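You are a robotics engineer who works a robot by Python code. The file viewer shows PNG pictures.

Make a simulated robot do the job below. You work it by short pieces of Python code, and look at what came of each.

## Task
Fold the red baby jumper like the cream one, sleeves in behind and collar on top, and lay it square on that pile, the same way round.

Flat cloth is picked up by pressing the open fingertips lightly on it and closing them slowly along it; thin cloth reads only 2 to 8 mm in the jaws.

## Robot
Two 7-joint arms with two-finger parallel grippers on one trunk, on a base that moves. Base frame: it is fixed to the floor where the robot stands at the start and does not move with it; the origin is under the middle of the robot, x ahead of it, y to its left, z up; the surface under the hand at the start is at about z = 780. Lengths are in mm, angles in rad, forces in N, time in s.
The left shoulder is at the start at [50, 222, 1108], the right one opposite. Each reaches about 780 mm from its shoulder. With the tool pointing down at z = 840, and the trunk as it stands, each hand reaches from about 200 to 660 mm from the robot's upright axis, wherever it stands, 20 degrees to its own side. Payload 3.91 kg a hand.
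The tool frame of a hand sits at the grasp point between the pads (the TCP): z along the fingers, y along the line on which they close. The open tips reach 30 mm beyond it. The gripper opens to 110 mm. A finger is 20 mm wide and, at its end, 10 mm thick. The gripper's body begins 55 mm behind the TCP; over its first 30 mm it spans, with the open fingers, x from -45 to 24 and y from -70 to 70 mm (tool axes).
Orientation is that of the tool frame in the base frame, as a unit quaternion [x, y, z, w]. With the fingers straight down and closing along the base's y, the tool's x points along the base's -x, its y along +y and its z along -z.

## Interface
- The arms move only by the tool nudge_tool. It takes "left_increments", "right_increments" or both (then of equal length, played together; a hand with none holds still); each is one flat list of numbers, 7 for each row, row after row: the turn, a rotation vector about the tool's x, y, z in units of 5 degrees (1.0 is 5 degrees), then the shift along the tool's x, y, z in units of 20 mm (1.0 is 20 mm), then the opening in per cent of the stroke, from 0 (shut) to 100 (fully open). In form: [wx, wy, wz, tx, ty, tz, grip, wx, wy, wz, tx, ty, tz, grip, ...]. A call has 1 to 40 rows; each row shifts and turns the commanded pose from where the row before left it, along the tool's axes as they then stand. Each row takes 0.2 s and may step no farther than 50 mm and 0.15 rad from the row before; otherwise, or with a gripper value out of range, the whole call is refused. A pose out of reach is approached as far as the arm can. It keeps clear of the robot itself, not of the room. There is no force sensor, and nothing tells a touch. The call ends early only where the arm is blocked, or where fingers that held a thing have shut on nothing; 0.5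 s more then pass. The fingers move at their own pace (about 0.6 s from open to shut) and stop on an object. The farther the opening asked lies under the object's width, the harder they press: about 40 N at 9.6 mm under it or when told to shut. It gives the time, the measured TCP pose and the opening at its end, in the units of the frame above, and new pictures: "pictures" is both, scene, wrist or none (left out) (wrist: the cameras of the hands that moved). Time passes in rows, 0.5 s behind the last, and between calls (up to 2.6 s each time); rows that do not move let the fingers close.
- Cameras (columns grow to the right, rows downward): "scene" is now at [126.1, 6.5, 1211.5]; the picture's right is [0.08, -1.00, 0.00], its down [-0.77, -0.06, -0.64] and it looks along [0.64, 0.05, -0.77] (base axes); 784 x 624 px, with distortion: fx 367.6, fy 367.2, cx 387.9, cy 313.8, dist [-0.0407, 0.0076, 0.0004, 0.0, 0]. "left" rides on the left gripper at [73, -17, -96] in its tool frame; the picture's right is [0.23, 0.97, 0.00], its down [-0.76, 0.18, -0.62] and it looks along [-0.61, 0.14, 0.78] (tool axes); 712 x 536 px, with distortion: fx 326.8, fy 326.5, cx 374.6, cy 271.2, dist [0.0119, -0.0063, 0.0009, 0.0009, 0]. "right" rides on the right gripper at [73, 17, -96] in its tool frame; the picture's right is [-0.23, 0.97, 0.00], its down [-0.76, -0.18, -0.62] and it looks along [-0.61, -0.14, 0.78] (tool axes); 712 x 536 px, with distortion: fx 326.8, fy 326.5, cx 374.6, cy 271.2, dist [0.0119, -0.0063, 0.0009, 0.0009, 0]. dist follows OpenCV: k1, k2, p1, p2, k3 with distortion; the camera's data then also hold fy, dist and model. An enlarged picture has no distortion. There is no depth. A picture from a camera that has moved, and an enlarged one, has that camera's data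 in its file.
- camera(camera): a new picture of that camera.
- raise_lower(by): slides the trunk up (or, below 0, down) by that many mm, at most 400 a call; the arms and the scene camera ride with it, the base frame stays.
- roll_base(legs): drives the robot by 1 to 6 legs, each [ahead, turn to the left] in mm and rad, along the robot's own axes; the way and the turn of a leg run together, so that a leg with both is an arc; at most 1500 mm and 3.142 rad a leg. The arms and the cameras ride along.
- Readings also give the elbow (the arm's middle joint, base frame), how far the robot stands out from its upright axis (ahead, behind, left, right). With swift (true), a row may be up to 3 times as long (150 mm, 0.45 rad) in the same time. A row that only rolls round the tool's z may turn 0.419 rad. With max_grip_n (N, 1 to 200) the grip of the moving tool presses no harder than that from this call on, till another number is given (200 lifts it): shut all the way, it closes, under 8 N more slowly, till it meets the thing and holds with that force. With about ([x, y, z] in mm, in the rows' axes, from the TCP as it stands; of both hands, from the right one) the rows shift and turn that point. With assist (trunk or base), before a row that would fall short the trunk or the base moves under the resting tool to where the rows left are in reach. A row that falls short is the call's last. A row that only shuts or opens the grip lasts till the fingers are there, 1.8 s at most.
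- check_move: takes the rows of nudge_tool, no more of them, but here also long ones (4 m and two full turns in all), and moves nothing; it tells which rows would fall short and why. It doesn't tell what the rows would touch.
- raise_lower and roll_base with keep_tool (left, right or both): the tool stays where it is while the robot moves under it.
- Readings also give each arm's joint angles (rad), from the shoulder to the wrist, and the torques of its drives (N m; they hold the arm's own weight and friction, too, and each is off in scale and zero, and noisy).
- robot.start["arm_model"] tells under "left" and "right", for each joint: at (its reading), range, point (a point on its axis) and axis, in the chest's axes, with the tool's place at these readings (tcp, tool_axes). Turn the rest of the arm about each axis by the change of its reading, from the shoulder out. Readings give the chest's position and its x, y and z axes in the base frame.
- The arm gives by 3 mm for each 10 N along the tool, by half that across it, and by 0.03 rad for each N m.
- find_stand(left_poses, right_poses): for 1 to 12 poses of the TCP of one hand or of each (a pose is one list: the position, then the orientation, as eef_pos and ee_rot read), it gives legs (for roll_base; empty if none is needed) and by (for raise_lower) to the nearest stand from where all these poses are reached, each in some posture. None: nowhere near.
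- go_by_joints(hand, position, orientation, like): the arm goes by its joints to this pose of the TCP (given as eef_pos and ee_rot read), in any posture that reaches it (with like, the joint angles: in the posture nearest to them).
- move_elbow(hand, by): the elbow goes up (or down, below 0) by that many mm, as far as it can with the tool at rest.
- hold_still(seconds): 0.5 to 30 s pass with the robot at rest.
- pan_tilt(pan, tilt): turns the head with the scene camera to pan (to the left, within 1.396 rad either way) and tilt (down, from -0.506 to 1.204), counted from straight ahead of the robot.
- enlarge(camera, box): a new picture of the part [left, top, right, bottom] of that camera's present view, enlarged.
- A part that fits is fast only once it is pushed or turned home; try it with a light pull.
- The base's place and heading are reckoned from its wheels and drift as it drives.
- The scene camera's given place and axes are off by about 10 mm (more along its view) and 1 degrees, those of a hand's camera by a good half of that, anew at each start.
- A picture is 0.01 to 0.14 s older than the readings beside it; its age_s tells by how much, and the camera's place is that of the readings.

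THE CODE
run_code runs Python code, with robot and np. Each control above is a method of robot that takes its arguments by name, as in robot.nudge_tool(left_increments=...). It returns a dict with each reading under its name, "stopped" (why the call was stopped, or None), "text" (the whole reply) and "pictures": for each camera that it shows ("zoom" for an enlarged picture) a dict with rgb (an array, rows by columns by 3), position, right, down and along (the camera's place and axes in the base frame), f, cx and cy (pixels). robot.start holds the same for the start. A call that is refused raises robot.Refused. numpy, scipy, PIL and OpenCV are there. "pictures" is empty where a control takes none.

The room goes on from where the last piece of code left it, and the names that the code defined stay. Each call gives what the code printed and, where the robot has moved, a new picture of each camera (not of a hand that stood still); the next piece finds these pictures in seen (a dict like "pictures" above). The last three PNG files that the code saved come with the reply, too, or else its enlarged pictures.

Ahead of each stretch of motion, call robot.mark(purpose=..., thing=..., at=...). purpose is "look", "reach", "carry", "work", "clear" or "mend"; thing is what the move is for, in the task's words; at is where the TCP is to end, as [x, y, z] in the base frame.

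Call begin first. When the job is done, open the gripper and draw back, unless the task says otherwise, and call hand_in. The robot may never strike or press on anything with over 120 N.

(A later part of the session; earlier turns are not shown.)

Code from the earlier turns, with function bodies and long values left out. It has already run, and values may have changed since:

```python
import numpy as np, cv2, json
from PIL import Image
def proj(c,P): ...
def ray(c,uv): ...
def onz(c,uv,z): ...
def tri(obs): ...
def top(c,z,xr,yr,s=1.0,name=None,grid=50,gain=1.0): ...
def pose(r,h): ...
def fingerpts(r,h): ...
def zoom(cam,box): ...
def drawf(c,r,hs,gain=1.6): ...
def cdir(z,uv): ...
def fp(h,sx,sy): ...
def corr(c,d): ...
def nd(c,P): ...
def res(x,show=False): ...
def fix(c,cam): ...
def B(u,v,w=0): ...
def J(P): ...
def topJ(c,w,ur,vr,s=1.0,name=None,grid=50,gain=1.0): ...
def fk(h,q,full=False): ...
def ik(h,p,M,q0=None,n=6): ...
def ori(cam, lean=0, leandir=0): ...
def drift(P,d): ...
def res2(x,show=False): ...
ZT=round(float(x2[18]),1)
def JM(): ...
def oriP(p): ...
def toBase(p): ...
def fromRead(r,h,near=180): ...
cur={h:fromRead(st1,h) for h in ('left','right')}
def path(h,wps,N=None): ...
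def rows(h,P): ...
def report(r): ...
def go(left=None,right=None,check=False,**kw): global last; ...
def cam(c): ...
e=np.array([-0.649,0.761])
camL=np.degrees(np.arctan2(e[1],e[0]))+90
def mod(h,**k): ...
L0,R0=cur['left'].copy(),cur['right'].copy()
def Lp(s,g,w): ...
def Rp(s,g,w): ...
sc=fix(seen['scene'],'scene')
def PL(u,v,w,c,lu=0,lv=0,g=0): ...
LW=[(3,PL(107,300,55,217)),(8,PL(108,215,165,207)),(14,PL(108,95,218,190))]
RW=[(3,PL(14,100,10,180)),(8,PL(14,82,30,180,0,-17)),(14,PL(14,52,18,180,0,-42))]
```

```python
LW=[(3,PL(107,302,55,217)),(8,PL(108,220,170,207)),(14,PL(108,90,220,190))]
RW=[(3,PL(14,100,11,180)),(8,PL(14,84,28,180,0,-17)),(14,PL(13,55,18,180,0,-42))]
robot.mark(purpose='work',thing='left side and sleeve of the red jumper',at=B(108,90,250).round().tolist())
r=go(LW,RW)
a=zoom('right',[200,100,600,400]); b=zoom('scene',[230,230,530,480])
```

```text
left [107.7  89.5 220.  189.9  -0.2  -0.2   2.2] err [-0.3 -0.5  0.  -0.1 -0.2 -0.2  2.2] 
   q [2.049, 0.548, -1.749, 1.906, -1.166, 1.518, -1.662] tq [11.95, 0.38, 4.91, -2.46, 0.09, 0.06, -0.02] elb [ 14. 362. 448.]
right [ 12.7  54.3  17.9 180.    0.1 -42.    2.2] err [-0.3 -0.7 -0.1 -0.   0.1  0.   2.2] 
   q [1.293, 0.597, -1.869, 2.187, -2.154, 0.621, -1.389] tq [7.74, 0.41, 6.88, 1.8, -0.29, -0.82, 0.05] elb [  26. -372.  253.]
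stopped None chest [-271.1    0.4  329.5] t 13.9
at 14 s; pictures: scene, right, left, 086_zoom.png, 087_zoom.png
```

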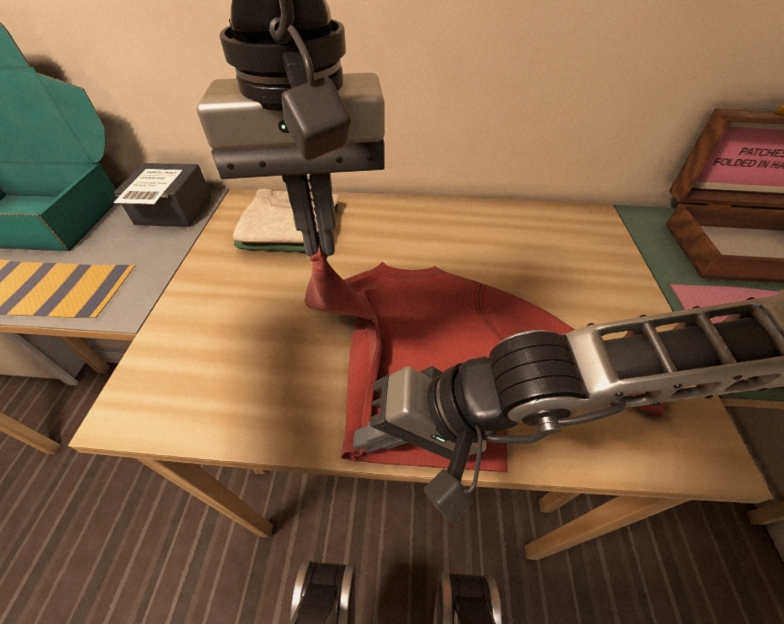

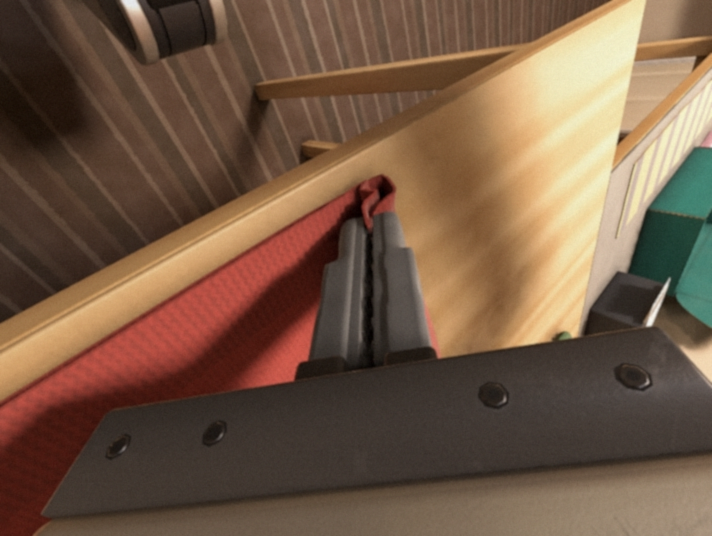

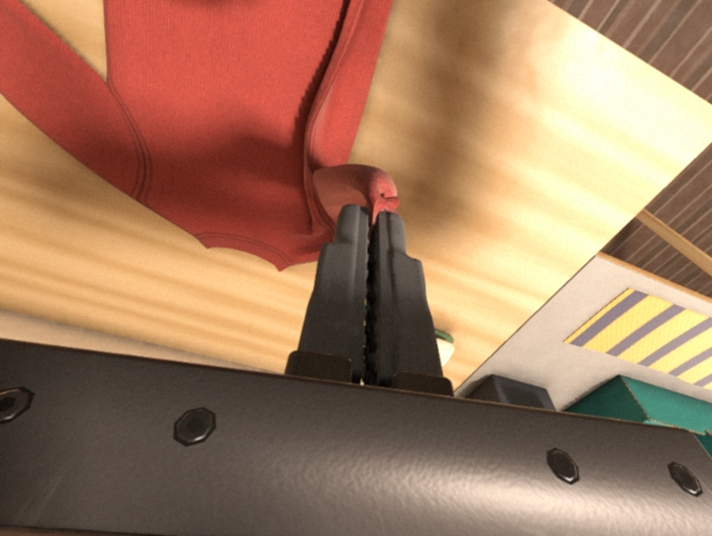

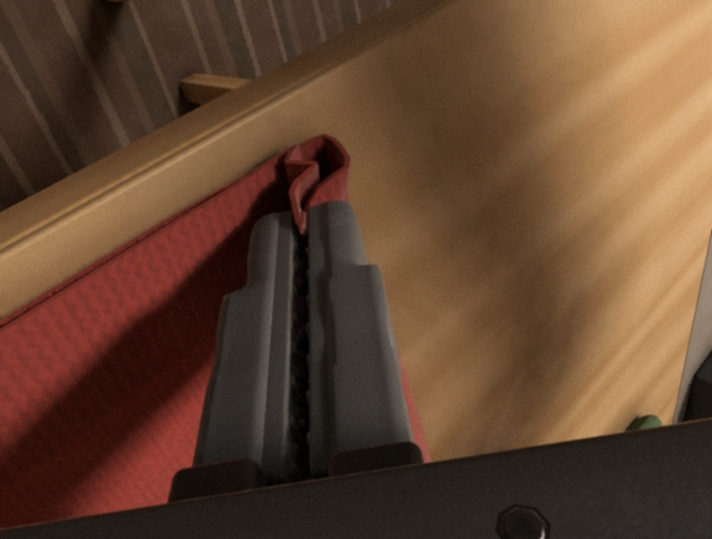

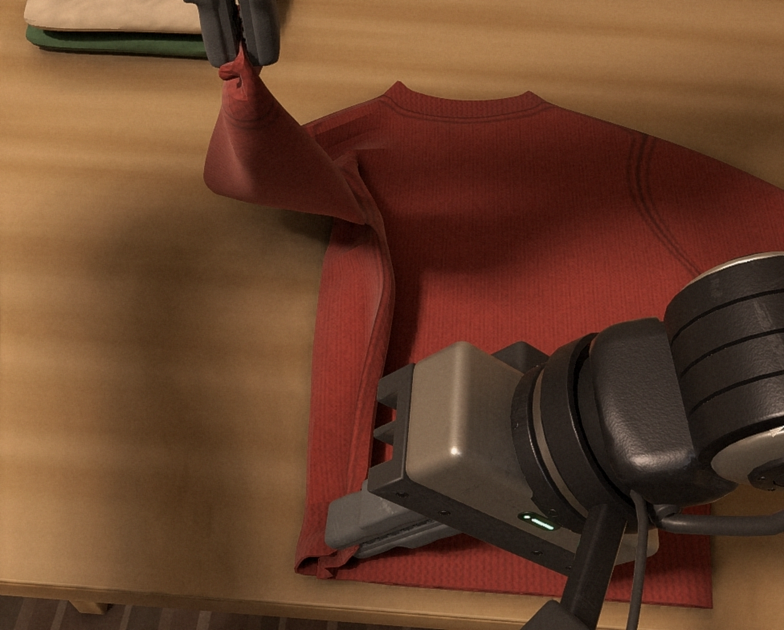

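```python
zs=fix(b,'scene')
topJ(zs,6,(-30,370),(-170,170),3,'a.png',grid=20,gain=1.6)
topJ(fix(seen['left'],'left'),6,(-30,370),(-170,170),3,'b.png',grid=20)
```

```text
at 14 s; pictures: a.png, b.png
```

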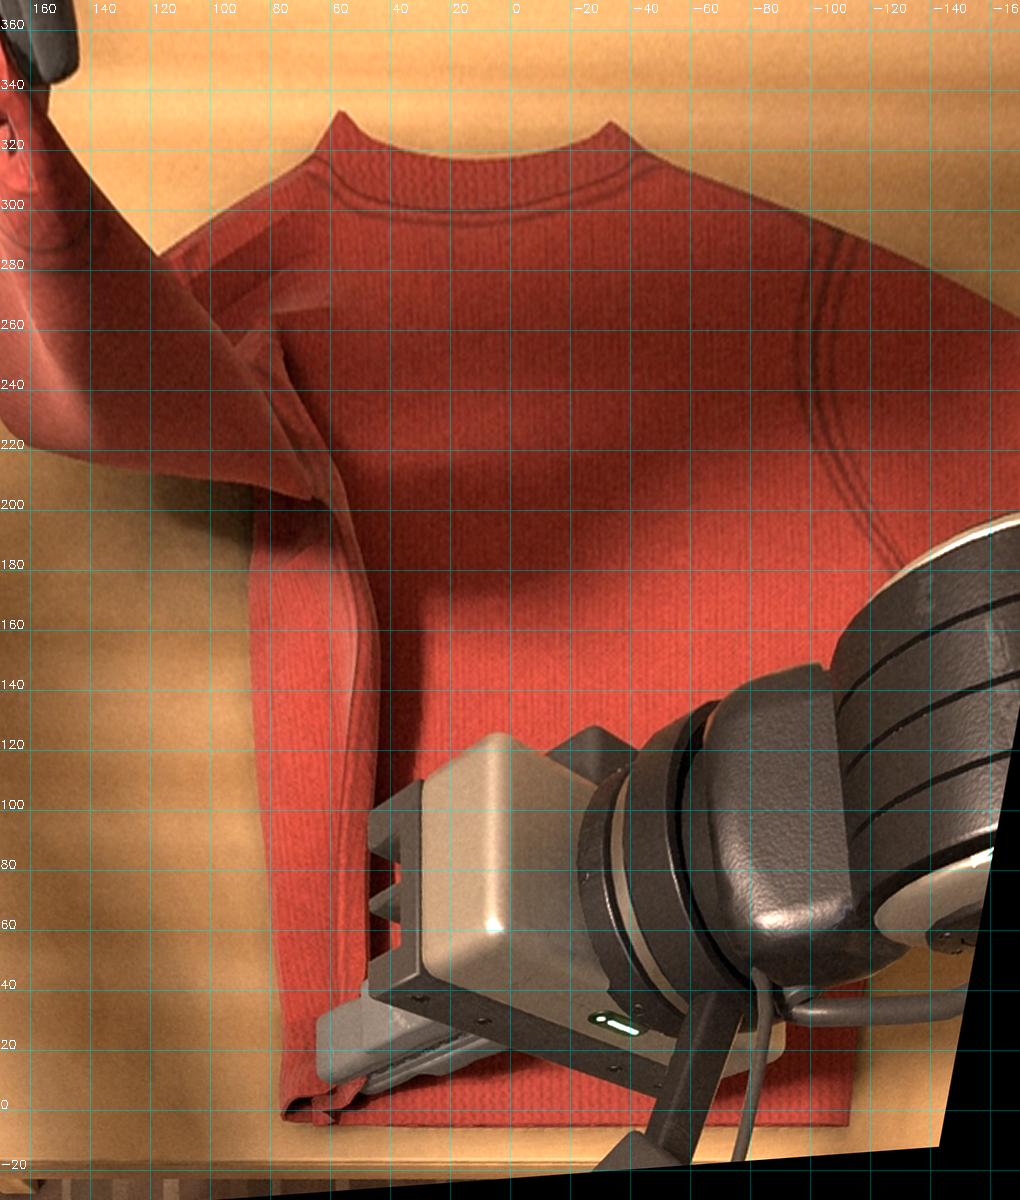

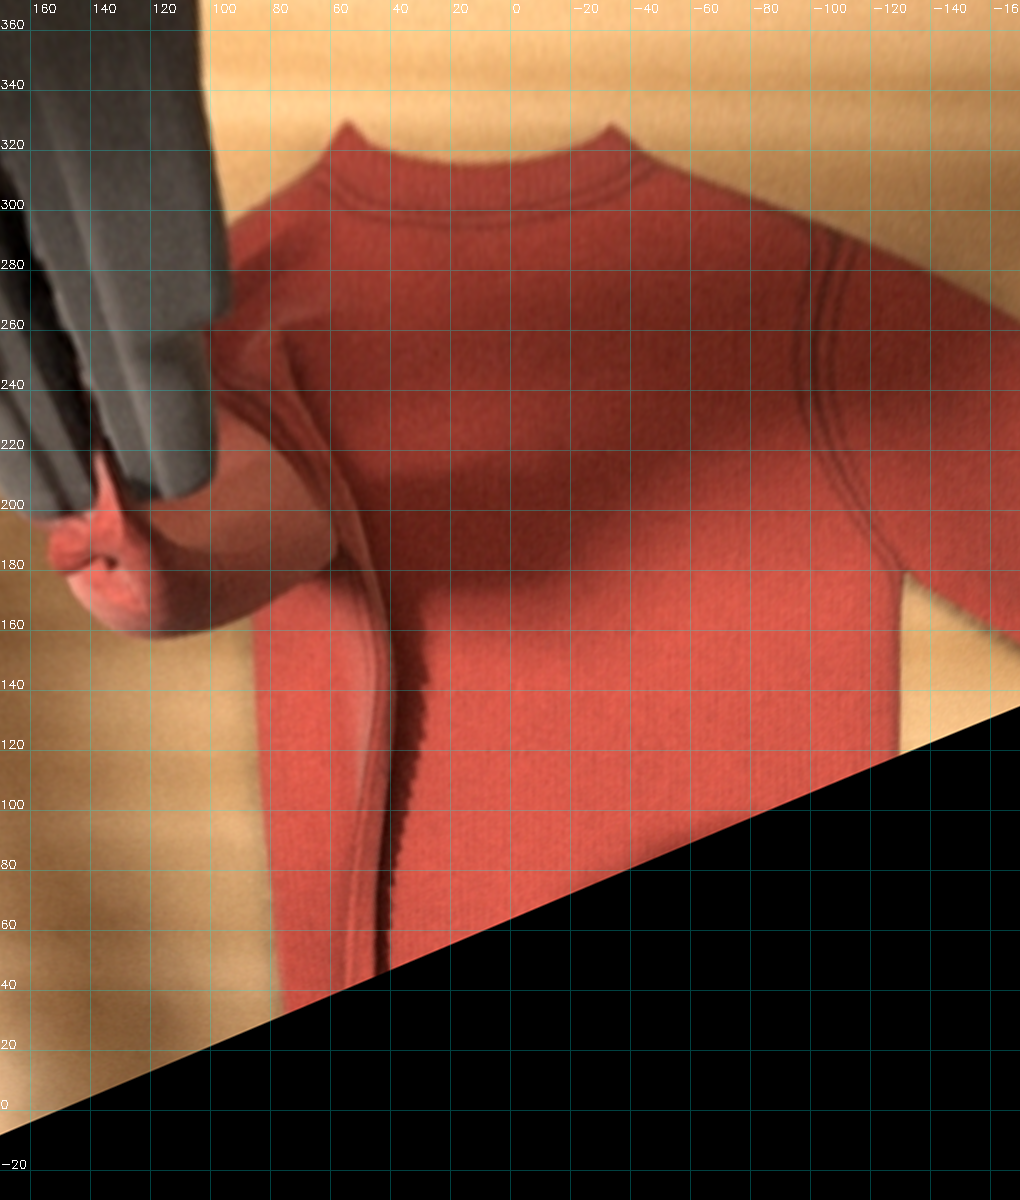

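```python
RW=[(2,PL(13,55,18,180,0,-42,14)),(5,PL(13,15,55,180,0,-40,16)),(11,PL(50,-190,95,162,0,-18,28)),(17,PL(96,-320,45,140,0,0,38))]
LW=[(5,PL(108,88,220,189)),(9,PL(107,45,215,181)),(14,PL(103,-45,170,166)),(20,PL(100,-108,100,155))]
go(LW,RW,check=True)
robot.mark(purpose='work',thing='left sleeve of the red jumper',at=B(100,-108,130).round().tolist())
r=go(LW,RW)
a=zoom('scene',[290,240,560,480])
```

```text
every row is in reach
left [  99.4 -108.1   99.9  155.     0.1    0.1    2.2] err [-0.6 -0.1 -0.1  0.   0.1  0.1  2.2] 
   q [1.752, -0.106, -1.798, 1.47, -1.36, 1.347, -2.049] tq [12.37, 1.39, 4.86, -1.38, -0.06, -0.09, -0.09] elb [ 68. 173. 379.]
right [  96.  -320.7   45.1  140.1    0.     0.1   36.6] err [ 0.  -0.7  0.1  0.1  0.   0.1 -1.4] 
   q [1.752, 1.278, -2.012, 2.053, -1.653, 1.311, -1.665] tq [6.22, -0.43, 6.89, 0.03, -0.04, -0.03, 0.04] elb [-116. -501.  341.]
stopped None chest [-271.1    0.3  330.9] t 18.9
at 19 s; pictures: scene, right, left, 091_zoom.png
```

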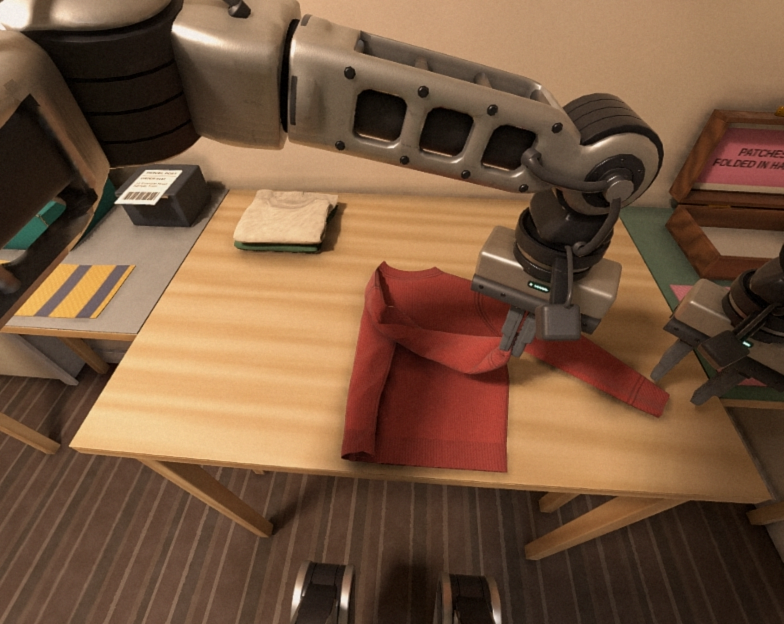

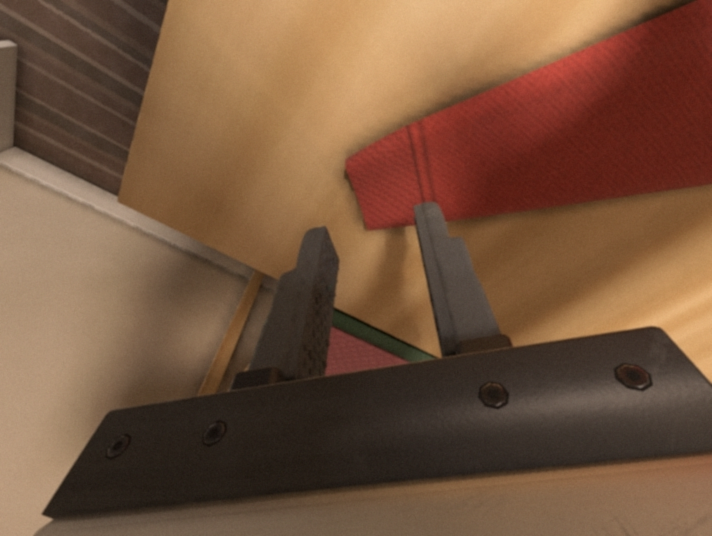

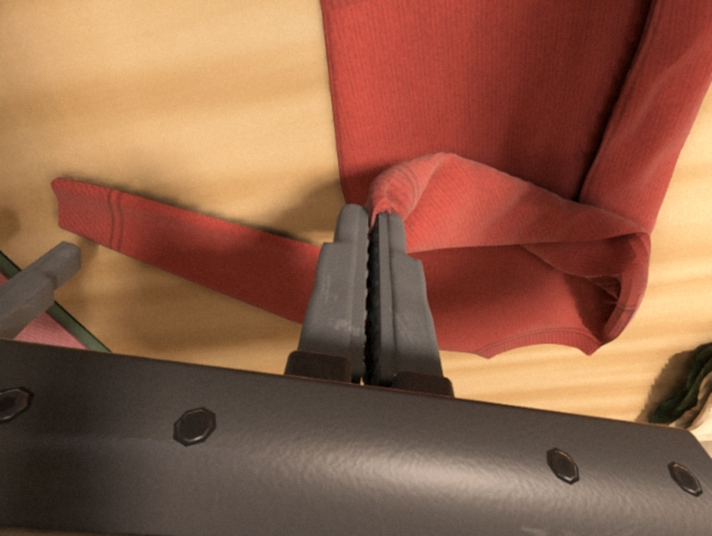

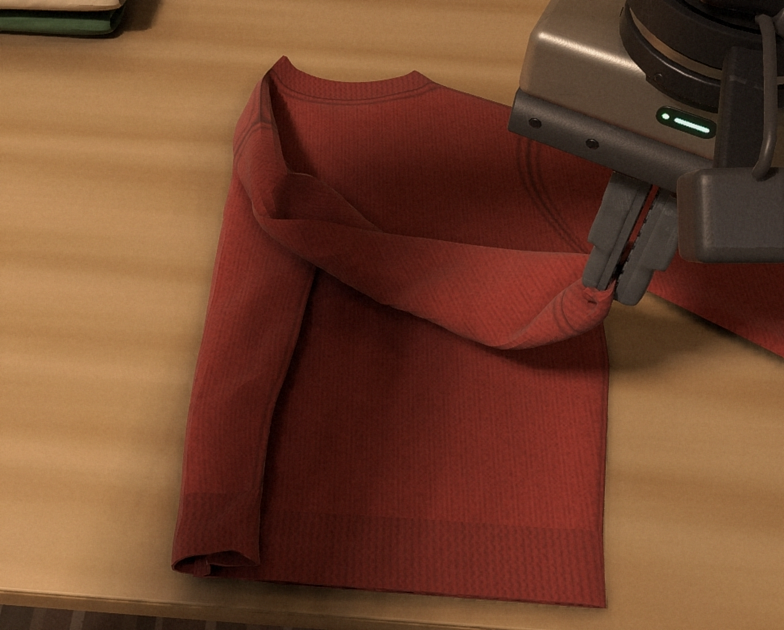

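```python
zs=fix(a,'scene')
topJ(zs,8,(-30,370),(-170,170),3,'a.png',grid=20,gain=1.6)
z=zoom('scene',[350,250,460,370]); Image.fromarray(np.clip(z['rgb']*1.7,0,255).astype(np.uint8)).save('b.png')
z2=zoom('left',[440,140,700,370]); Image.fromarray(np.clip(z2['rgb']*1.3,0,255).astype(np.uint8)).save('c.png')
```

```text
at 19 s; pictures: a.png, b.png, c.png
```

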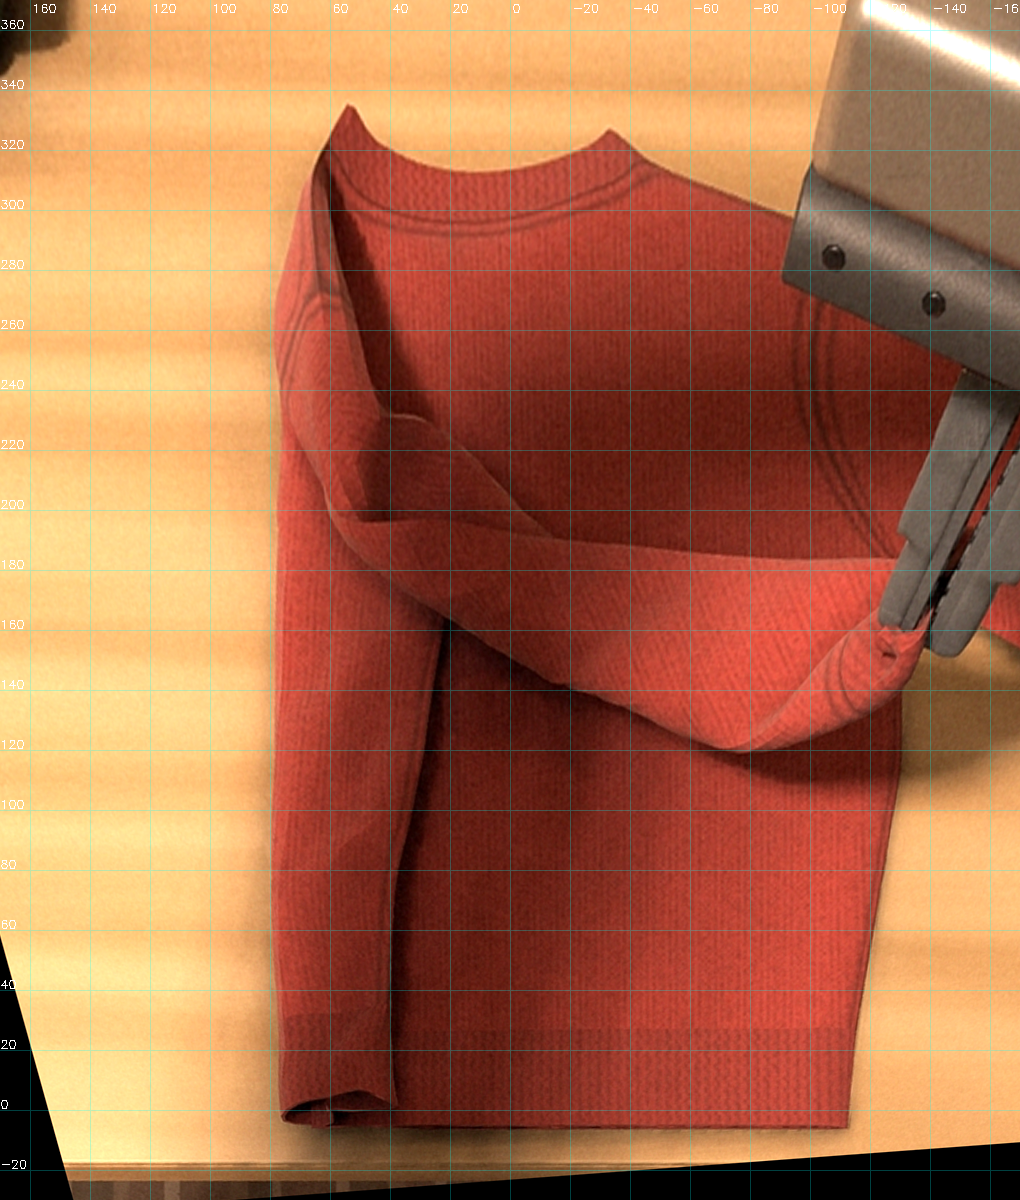

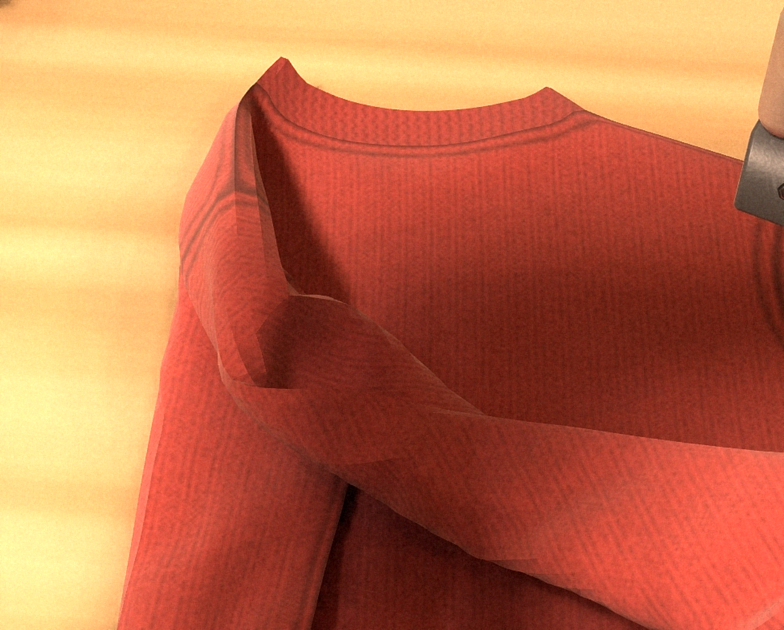

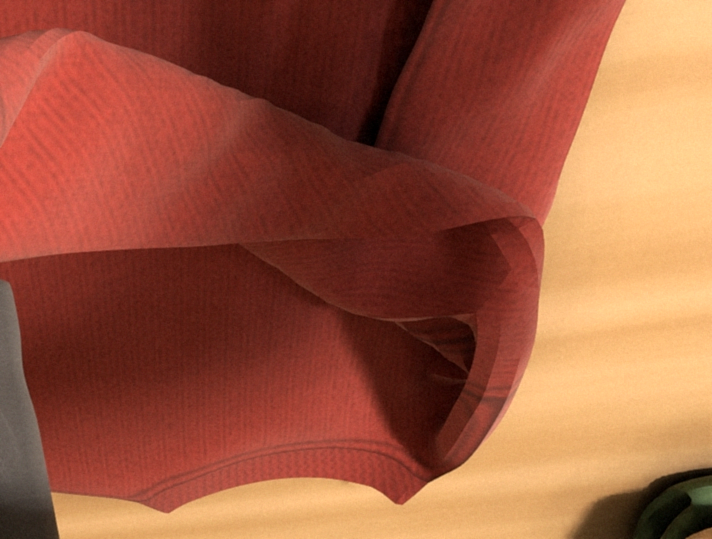

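```python
LW=[(8,PL(62,-78,92,195,-3)),(16,PL(26,-28,62,244,-9)),(24,PL(14,2,18,278,-15))]
go(LW,check=True)
robot.mark(purpose='work',thing='left sleeve of the red jumper',at=B(6,2,47).round().tolist())
r=go(LW)
a=zoom('scene',[290,240,560,480])
```

```text
every row is in reach
left [ 13.6   1.5  17.4 277.9 -14.9  -0.1   2.2] err [-0.4 -0.5 -0.6 -0.1  0.1 -0.1  2.2] 
   q [1.831, 0.009, -2.136, 2.199, -1.927, 1.122, 0.834] tq [9.81, 0.71, 3.59, -0.46, -0.14, 0.17, 0.05] elb [ 69. 209. 395.]
right [  96.  -320.8   45.1  140.1    0.     0.1   36.6] err [ 0.  -0.8  0.1  0.1  0.   0.1 -1.4] 
   q [1.754, 1.278, -2.011, 2.054, -1.649, 1.314, -1.667] tq [6.36, -1.01, 6.94, -0.13, -0.06, -0.03, 0.08] elb [-116. -502.  340.]
stopped None chest [-271.     0.2  329.5] t 24.2
at 24 s; pictures: scene, left, 097_zoom.png
```

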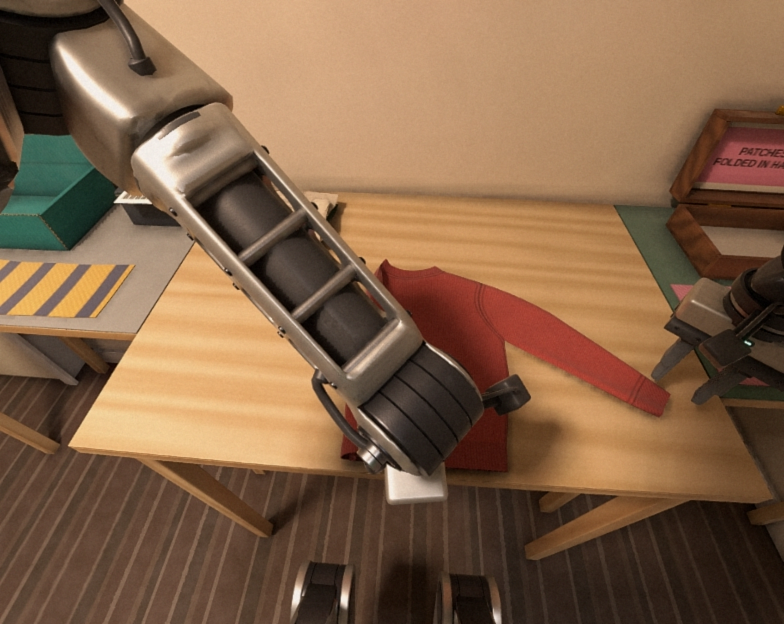

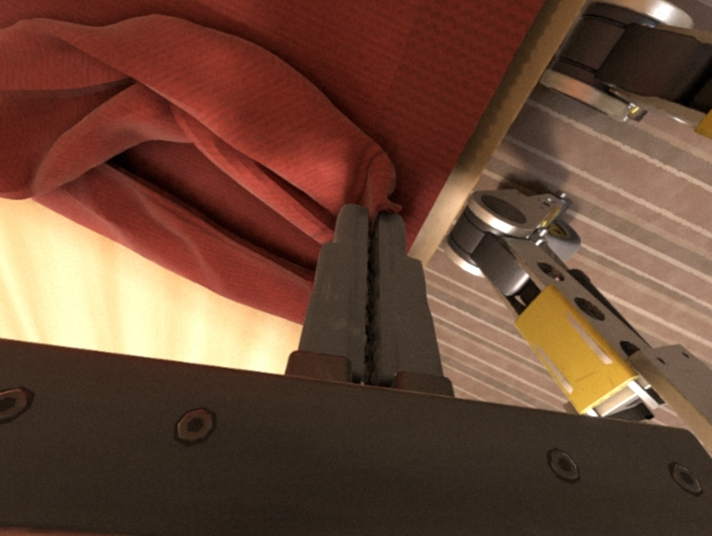

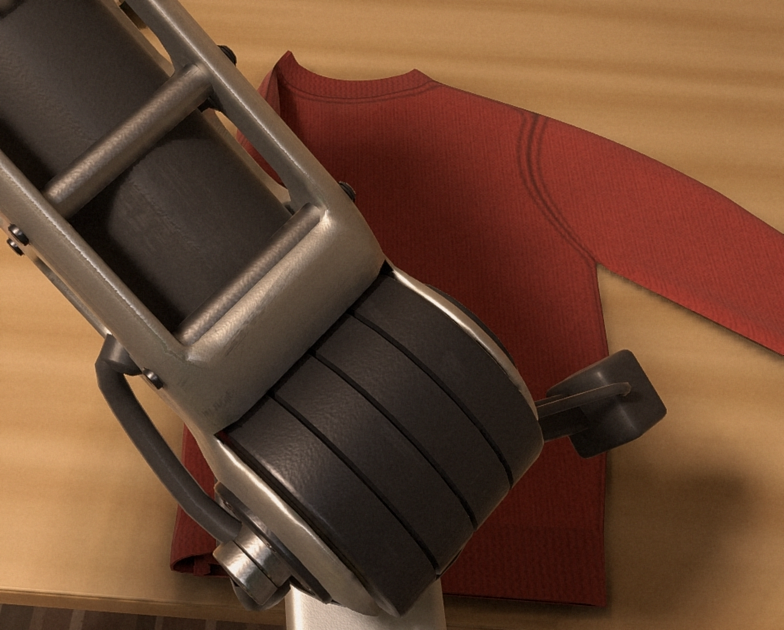

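```python
z2=zoom('left',[0,0,440,340]); Image.fromarray(np.clip(z2['rgb']*1.7,0,255).astype(np.uint8)).save('c.png')
topJ(fix(seen['left'],'left'),12,(-30,300),(-120,120),3,'a.png',grid=20,gain=1.6)
```

```text
at 24 s; pictures: c.png, a.png
```

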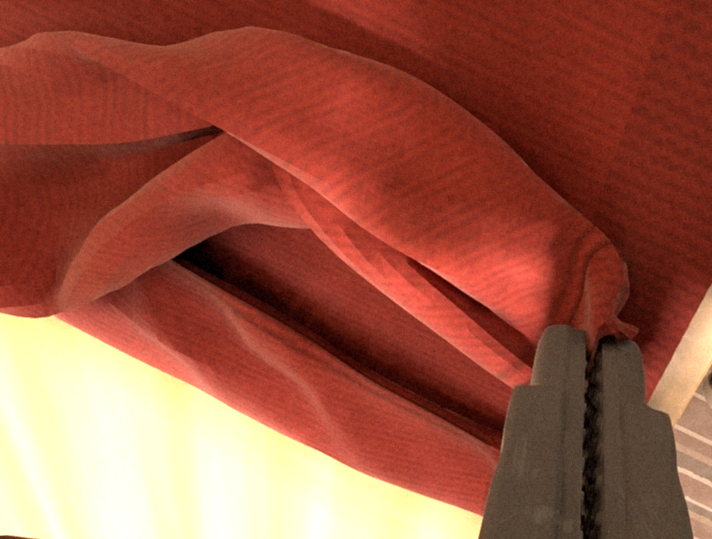

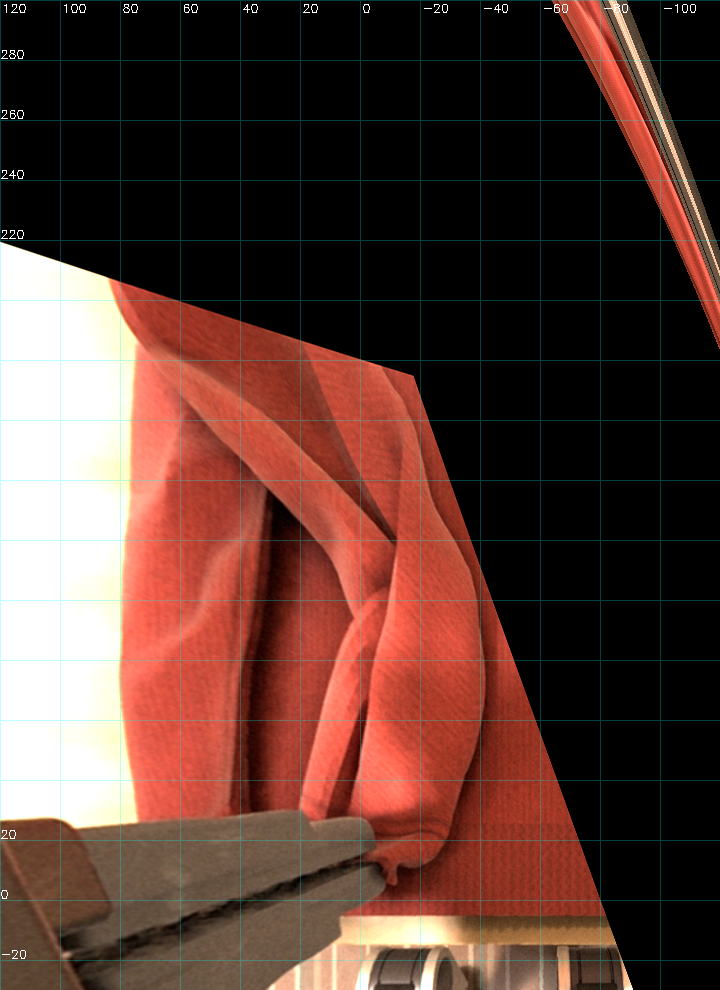

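```python
robot.mark(purpose='clear',thing='left cuff of the red jumper',at=B(9,-50,90).round().tolist())
LW=[(1,PL(13,2,16,278,-15,0,12)),(2,PL(11,2,16,278,-15,0,22)),(6,PL(5,-4,52,284,-12,0,26)),(11,PL(8,-60,62,318,-4,0,30))]
r=go(LW)
a=zoom('scene',[290,240,560,480])
```

```text
Traceback (most recent call last):
  File "code23", line 4, in <module>
    r=go(LW)
  File "code12", line 37, in go
    a={h+'_increments':rows(h,P[h]) for h in P}
                       ~~~~^^^^^^^^
  File "code12", line 25, in rows
    assert np.linalg.norm(w)<0.1495 and np.linalg.norm(t)<49.5,(h,len(out),np.linalg.norm(w),np.linalg.norm(t))
           ^^^^^^^^^^^^^^^^^^^^^^^^^^^^^^^^^^^^^^^^^^^^^^^^^^^
AssertionError: ('left', 49, np.float64(0.15476399763111715), np.float64(14.507808407271929))
at 24 s; pictures: none, as the robot has not moved
```

```python
LW=[(1,PL(13,2,16,278,-15,0,12)),(2,PL(11,2,16,278,-15,0,22)),(6,PL(5,-4,52,285,-12,0,26)),(12,PL(8,-60,62,317,-4,0,30))]
r=go(LW)
a=zoom('scene',[290,240,560,480])
```

```text
left [  7.4 -60.3  61.4 316.9  -4.    0.1  28.1] err [-0.6 -0.3 -0.6 -0.1 -0.   0.1 -1.9] 
   q [1.806, -0.033, -1.909, 1.967, -1.545, 1.189, 1.211] tq [10.41, 1.32, 4.78, -0.94, -0.08, -0.01, -0.01] elb [ 68. 195. 393.]
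right [  95.9 -320.8   45.1  140.1    0.     0.1   36.6] err [-0.1 -0.8  0.1  0.1  0.   0.1 -1.4] 
   q [1.754, 1.278, -2.011, 2.053, -1.649, 1.314, -1.667] tq [6.47, -1.02, 6.95, -0.14, -0.06, -0.04, 0.06] elb [-116. -502.  340.]
stopped None chest [-271.1    0.2  329.7] t 26.9
at 27 s; pictures: scene, left, 101_zoom.png
```

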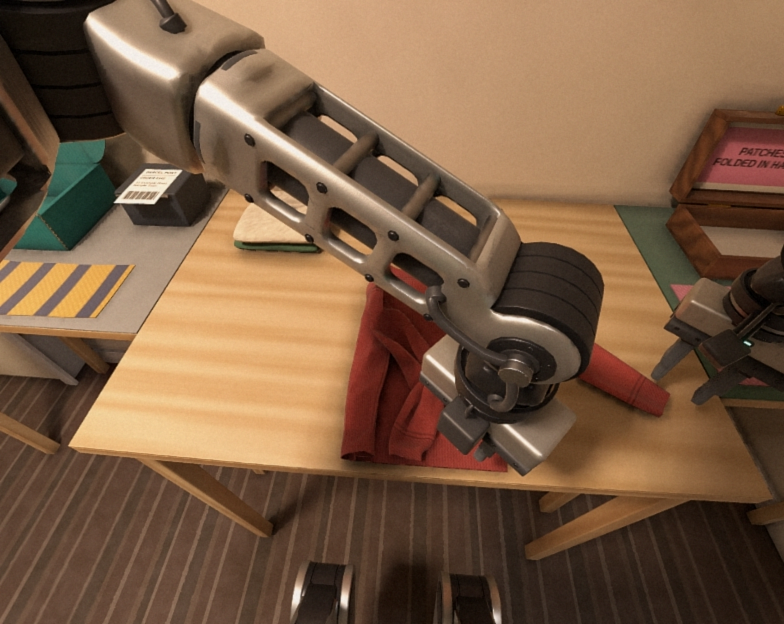

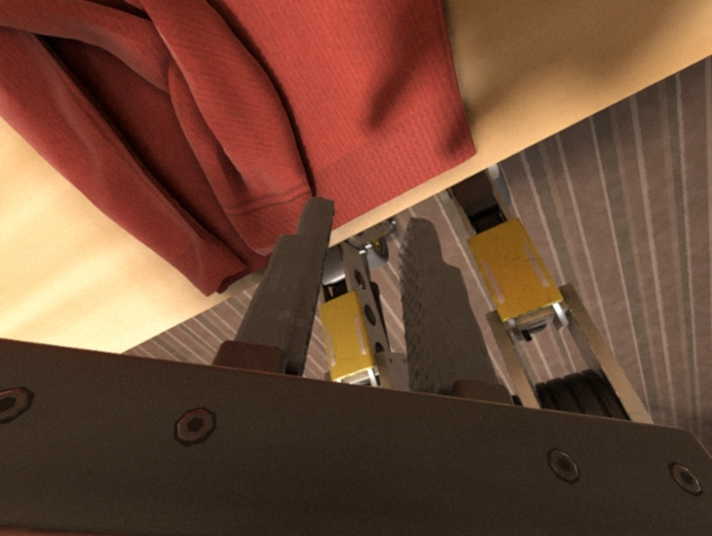

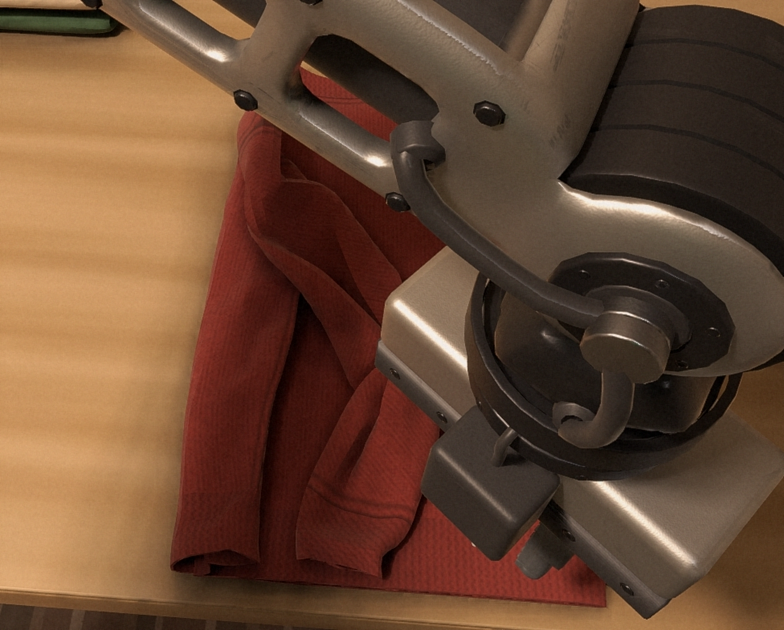

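```python
rc=cam('right'); lc=fix(seen['left'],'left')
c1=J(onz(rc,(347,160),ZT+4)); c2=J(onz(rc,(367,229),ZT+6)); hc=J(onz(lc,(475,154),ZT+3)); print(c1.round(1),c2.round(1),hc.round(1))
ce=(c2-c1)[:2]; ce/=np.linalg.norm(ce); eR=np.array([ce[1],-ce[0]]); cuffR=(c1+c2)[:2]/2-9*eR; camR=np.degrees(np.arctan2(eR[1],eR[0]))%360-90; print(eR,cuffR,camR)
LW=[(6,PL(9,-100,35,350,-1,0,32)),(9,PL(9,-105,12,360,0,0,32)),(12,PL(9,-105,2.0,360,0,0,32))]
RW=[(5,PL(*cuffR,30,camR,0,0,38)),(9,PL(*cuffR,12,camR,0,0,38)),(12,PL(*cuffR,1.8,camR,0,0,38))]
go(LW,RW,check=True)
```

```text
[  75.  -313.6    4. ] [ 105.6 -339.6    6. ] [  -6.5 -113.8    3. ]
[-0.64834439 -0.7613472 ] [  96.11757399 -319.77636232] 139.58310824423742
every row is in reach
at 27 s; pictures: scene
```

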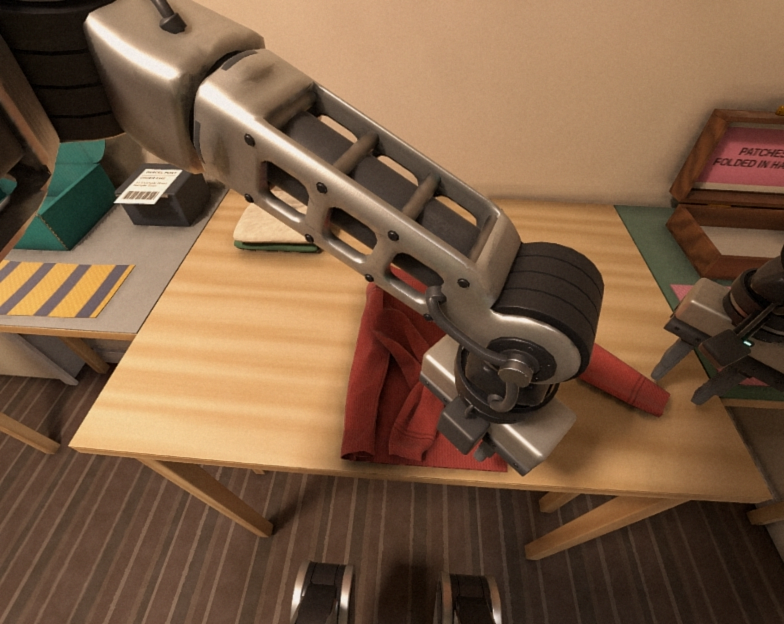

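```python
robot.mark(purpose='reach',thing='right cuff and right hem corner of the red jumper',at=B(*cuffR,32).round().tolist())
def Rp(s,g,w): return [*(cuffR-s*eR),w,camR,0,0,g]
def Lp(s,g,w): return [8,-108+s,w,360,0,0,g]
LW=[(6,PL(8,-102,35,349,-1,0,30)),(9,Lp(0,30,12)),(12,Lp(0,30,2.0)),(13,Lp(2,30,2)),(16,Lp(10,14,2)),(17,Lp(13,0,2)),(19,Lp(13.5,0,2.3))]
RW=[(5,Rp(0,38,30)),(9,Rp(0,38,12)),(12,Rp(0,38,1.8)),(13,Rp(3,38,1.8)),(16,Rp(14,14,1.8)),(17,Rp(17,0,1.8)),(19,Rp(17.5,0,2.1))]
r=go(LW,RW)
a=zoom('left',[260,140,500,320]); b=zoom('right',[260,150,500,330])
```

```text
left [  7.  -95.5   4.2 359.7   0.1   0.4   2.6] err [-1.  -1.   1.9 -0.3  0.1  0.4  2.6] 
   q [1.653, -0.159, -1.998, 1.749, -1.566, 1.119, 1.878] tq [9.84, 1.42, 2.78, -0.3, -0.05, 0.26, -0.02] elb [ 69. 159. 348.]
right [ 108.  -306.5    4.6  139.6   -0.4   -0.1    2.6] err [ 0.5 -0.1  2.5 -0.  -0.4 -0.1  2.6] 
   q [1.649, 1.176, -2.046, 1.977, -1.71, 1.185, -1.611] tq [6.05, -0.37, 5.4, -0.02, -0.03, -0.27, 0.08] elb [ -88. -489.  334.]
stopped None chest [-271.7    0.4  332.7] t 31.0
at 31 s; pictures: scene, right, left, 107_zoom.png, 108_zoom.png
```

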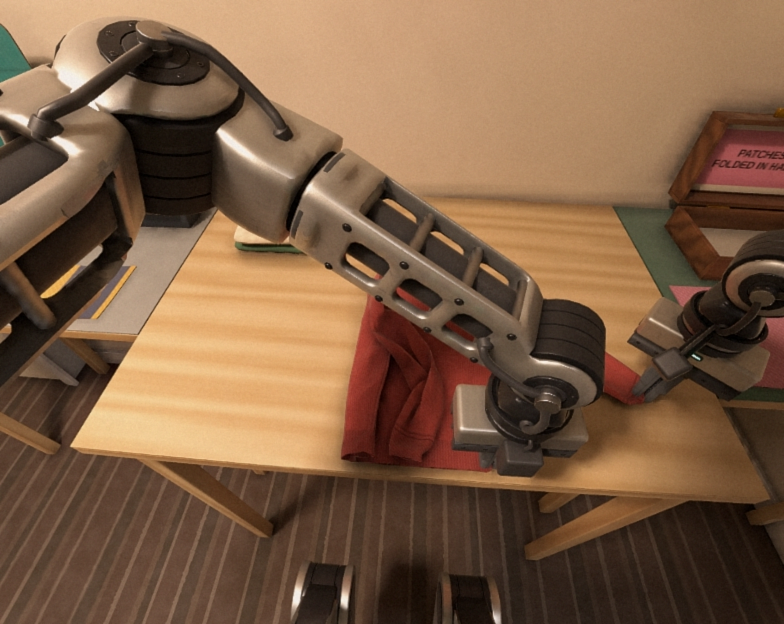

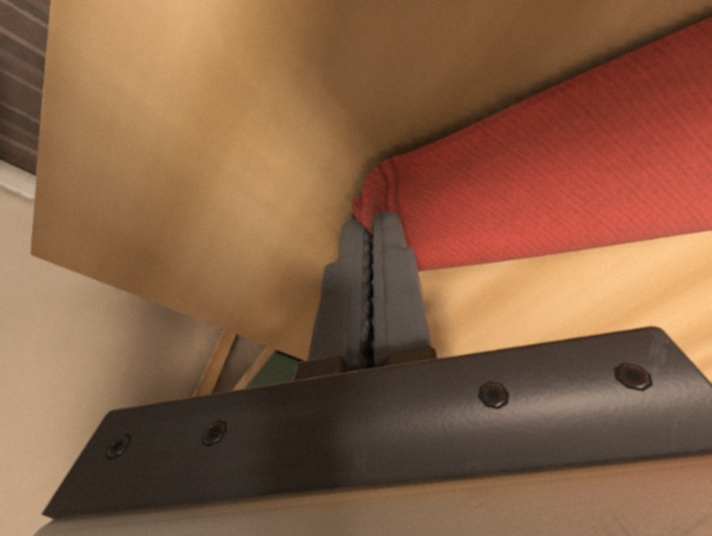

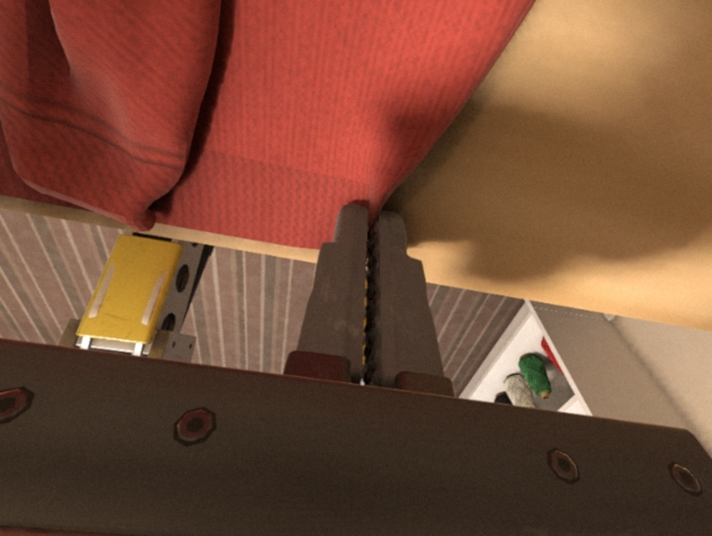

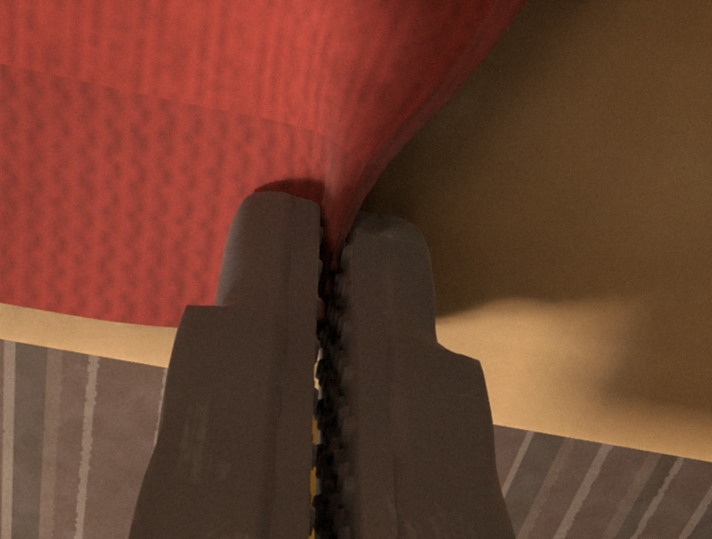

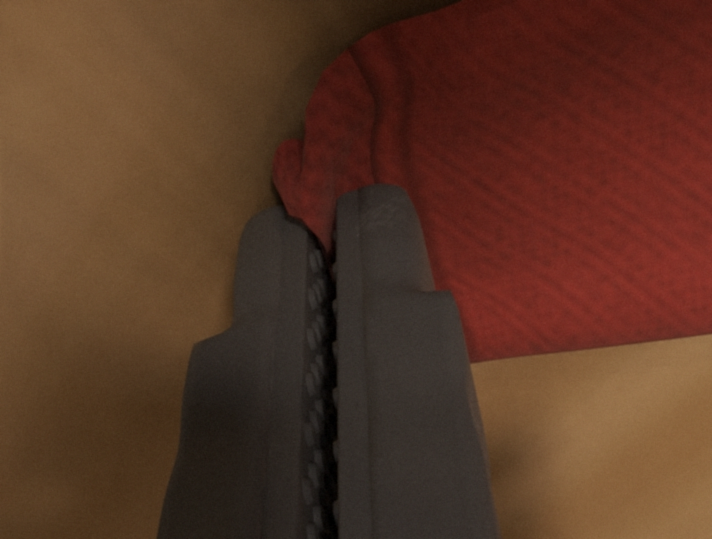

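```python
RW=[(3,PL(109,-297,55,143)),(8,PL(110,-215,167,155)),(14,PL(110,-88,216,176))]
LW=[(3,PL(8,-94,11,360)),(8,PL(8,-81,25,360,0,17)),(14,PL(8,-55,18,360,0,42))]
go(LW,RW,check=True)
robot.mark(purpose='work',thing='right side and sleeve of the red jumper',at=B(110,-88,246).round().tolist())
r=go(LW,RW)
a=zoom('scene',[290,240,560,480])
```

```text
every row is in reach
left [  7.1 -55.   17.6 359.9  -0.   41.8   2.6] err [-0.9  0.  -0.4 -0.1 -0.  -0.2  2.6] 
   q [1.464, 0.518, -2.059, 2.192, -2.271, 0.496, 1.974] tq [10.36, -0.23, 4.49, 2.17, -0.17, -0.54, 0.0] elb [ 42. 355. 293.]
right [110.6 -88.  216.6 175.9   0.1  -0.1   2.2] err [ 0.6 -0.   0.6 -0.1  0.1 -0.1  2.2] 
   q [1.988, 0.562, -1.696, 1.904, -1.206, 1.55, -1.751] tq [9.11, 0.16, 7.29, -1.73, -0.11, -0.1, 0.01] elb [  21. -363.  435.]
stopped None chest [-271.1    0.1  331. ] t 34.3
at 34 s; pictures: scene, right, left, 112_zoom.png
```

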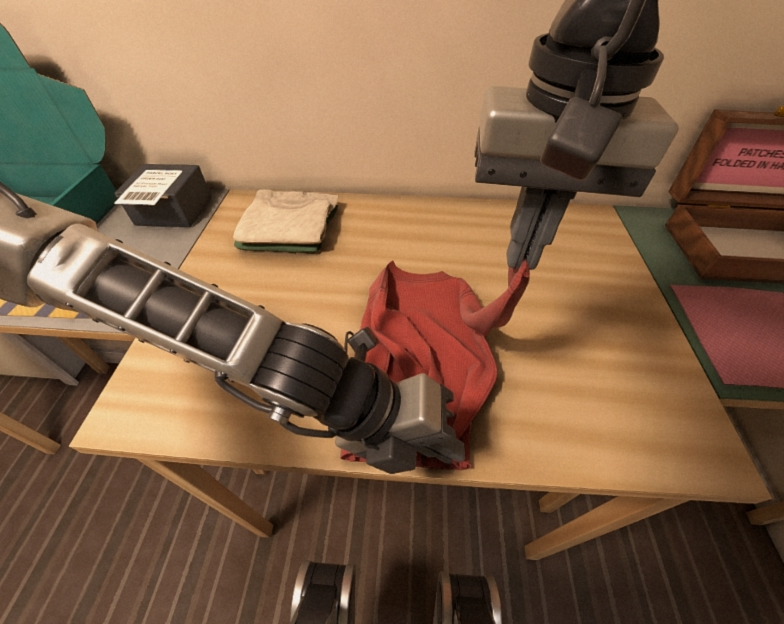

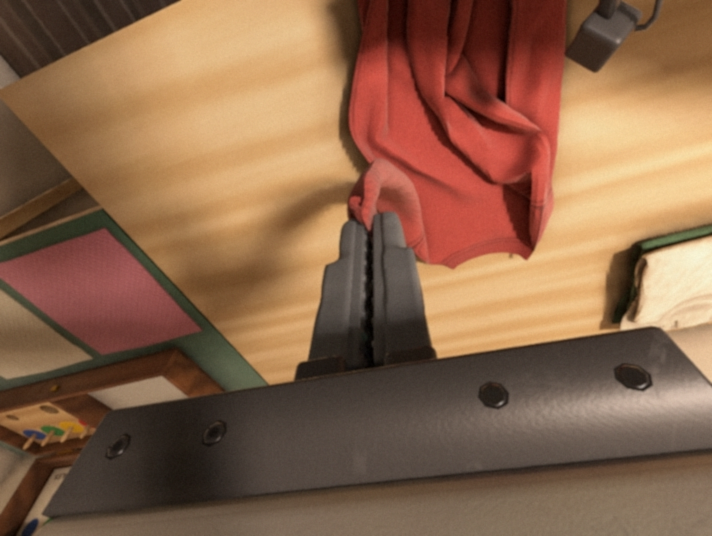

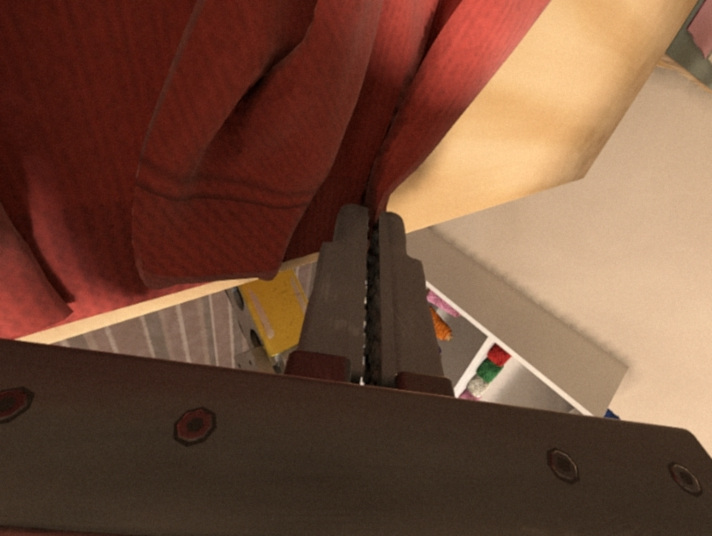

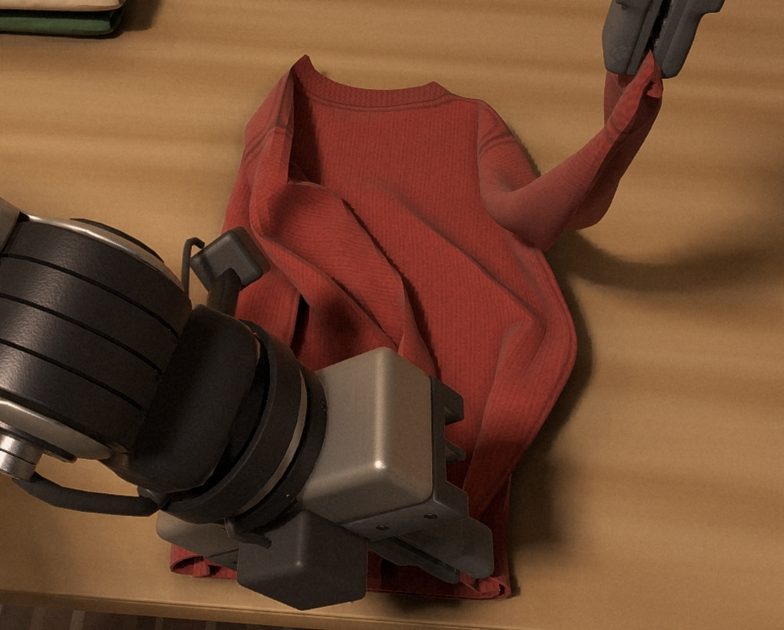

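```python
zs=fix(a,'scene')
topJ(zs,8,(-30,370),(-170,170),3,'a.png',grid=20,gain=1.6)
zr=fix(zoom('right',[300,0,600,290]),'right')
topJ(zr,8,(-30,370),(-170,170),3,'b.png',grid=20,gain=1.3)
z=zoom('scene',[410,270,530,440]); Image.fromarray(np.clip(z['rgb']*1.7,0,255).astype(np.uint8)).save('c.png')
```

```text
at 35 s; pictures: a.png, b.png, c.png
```

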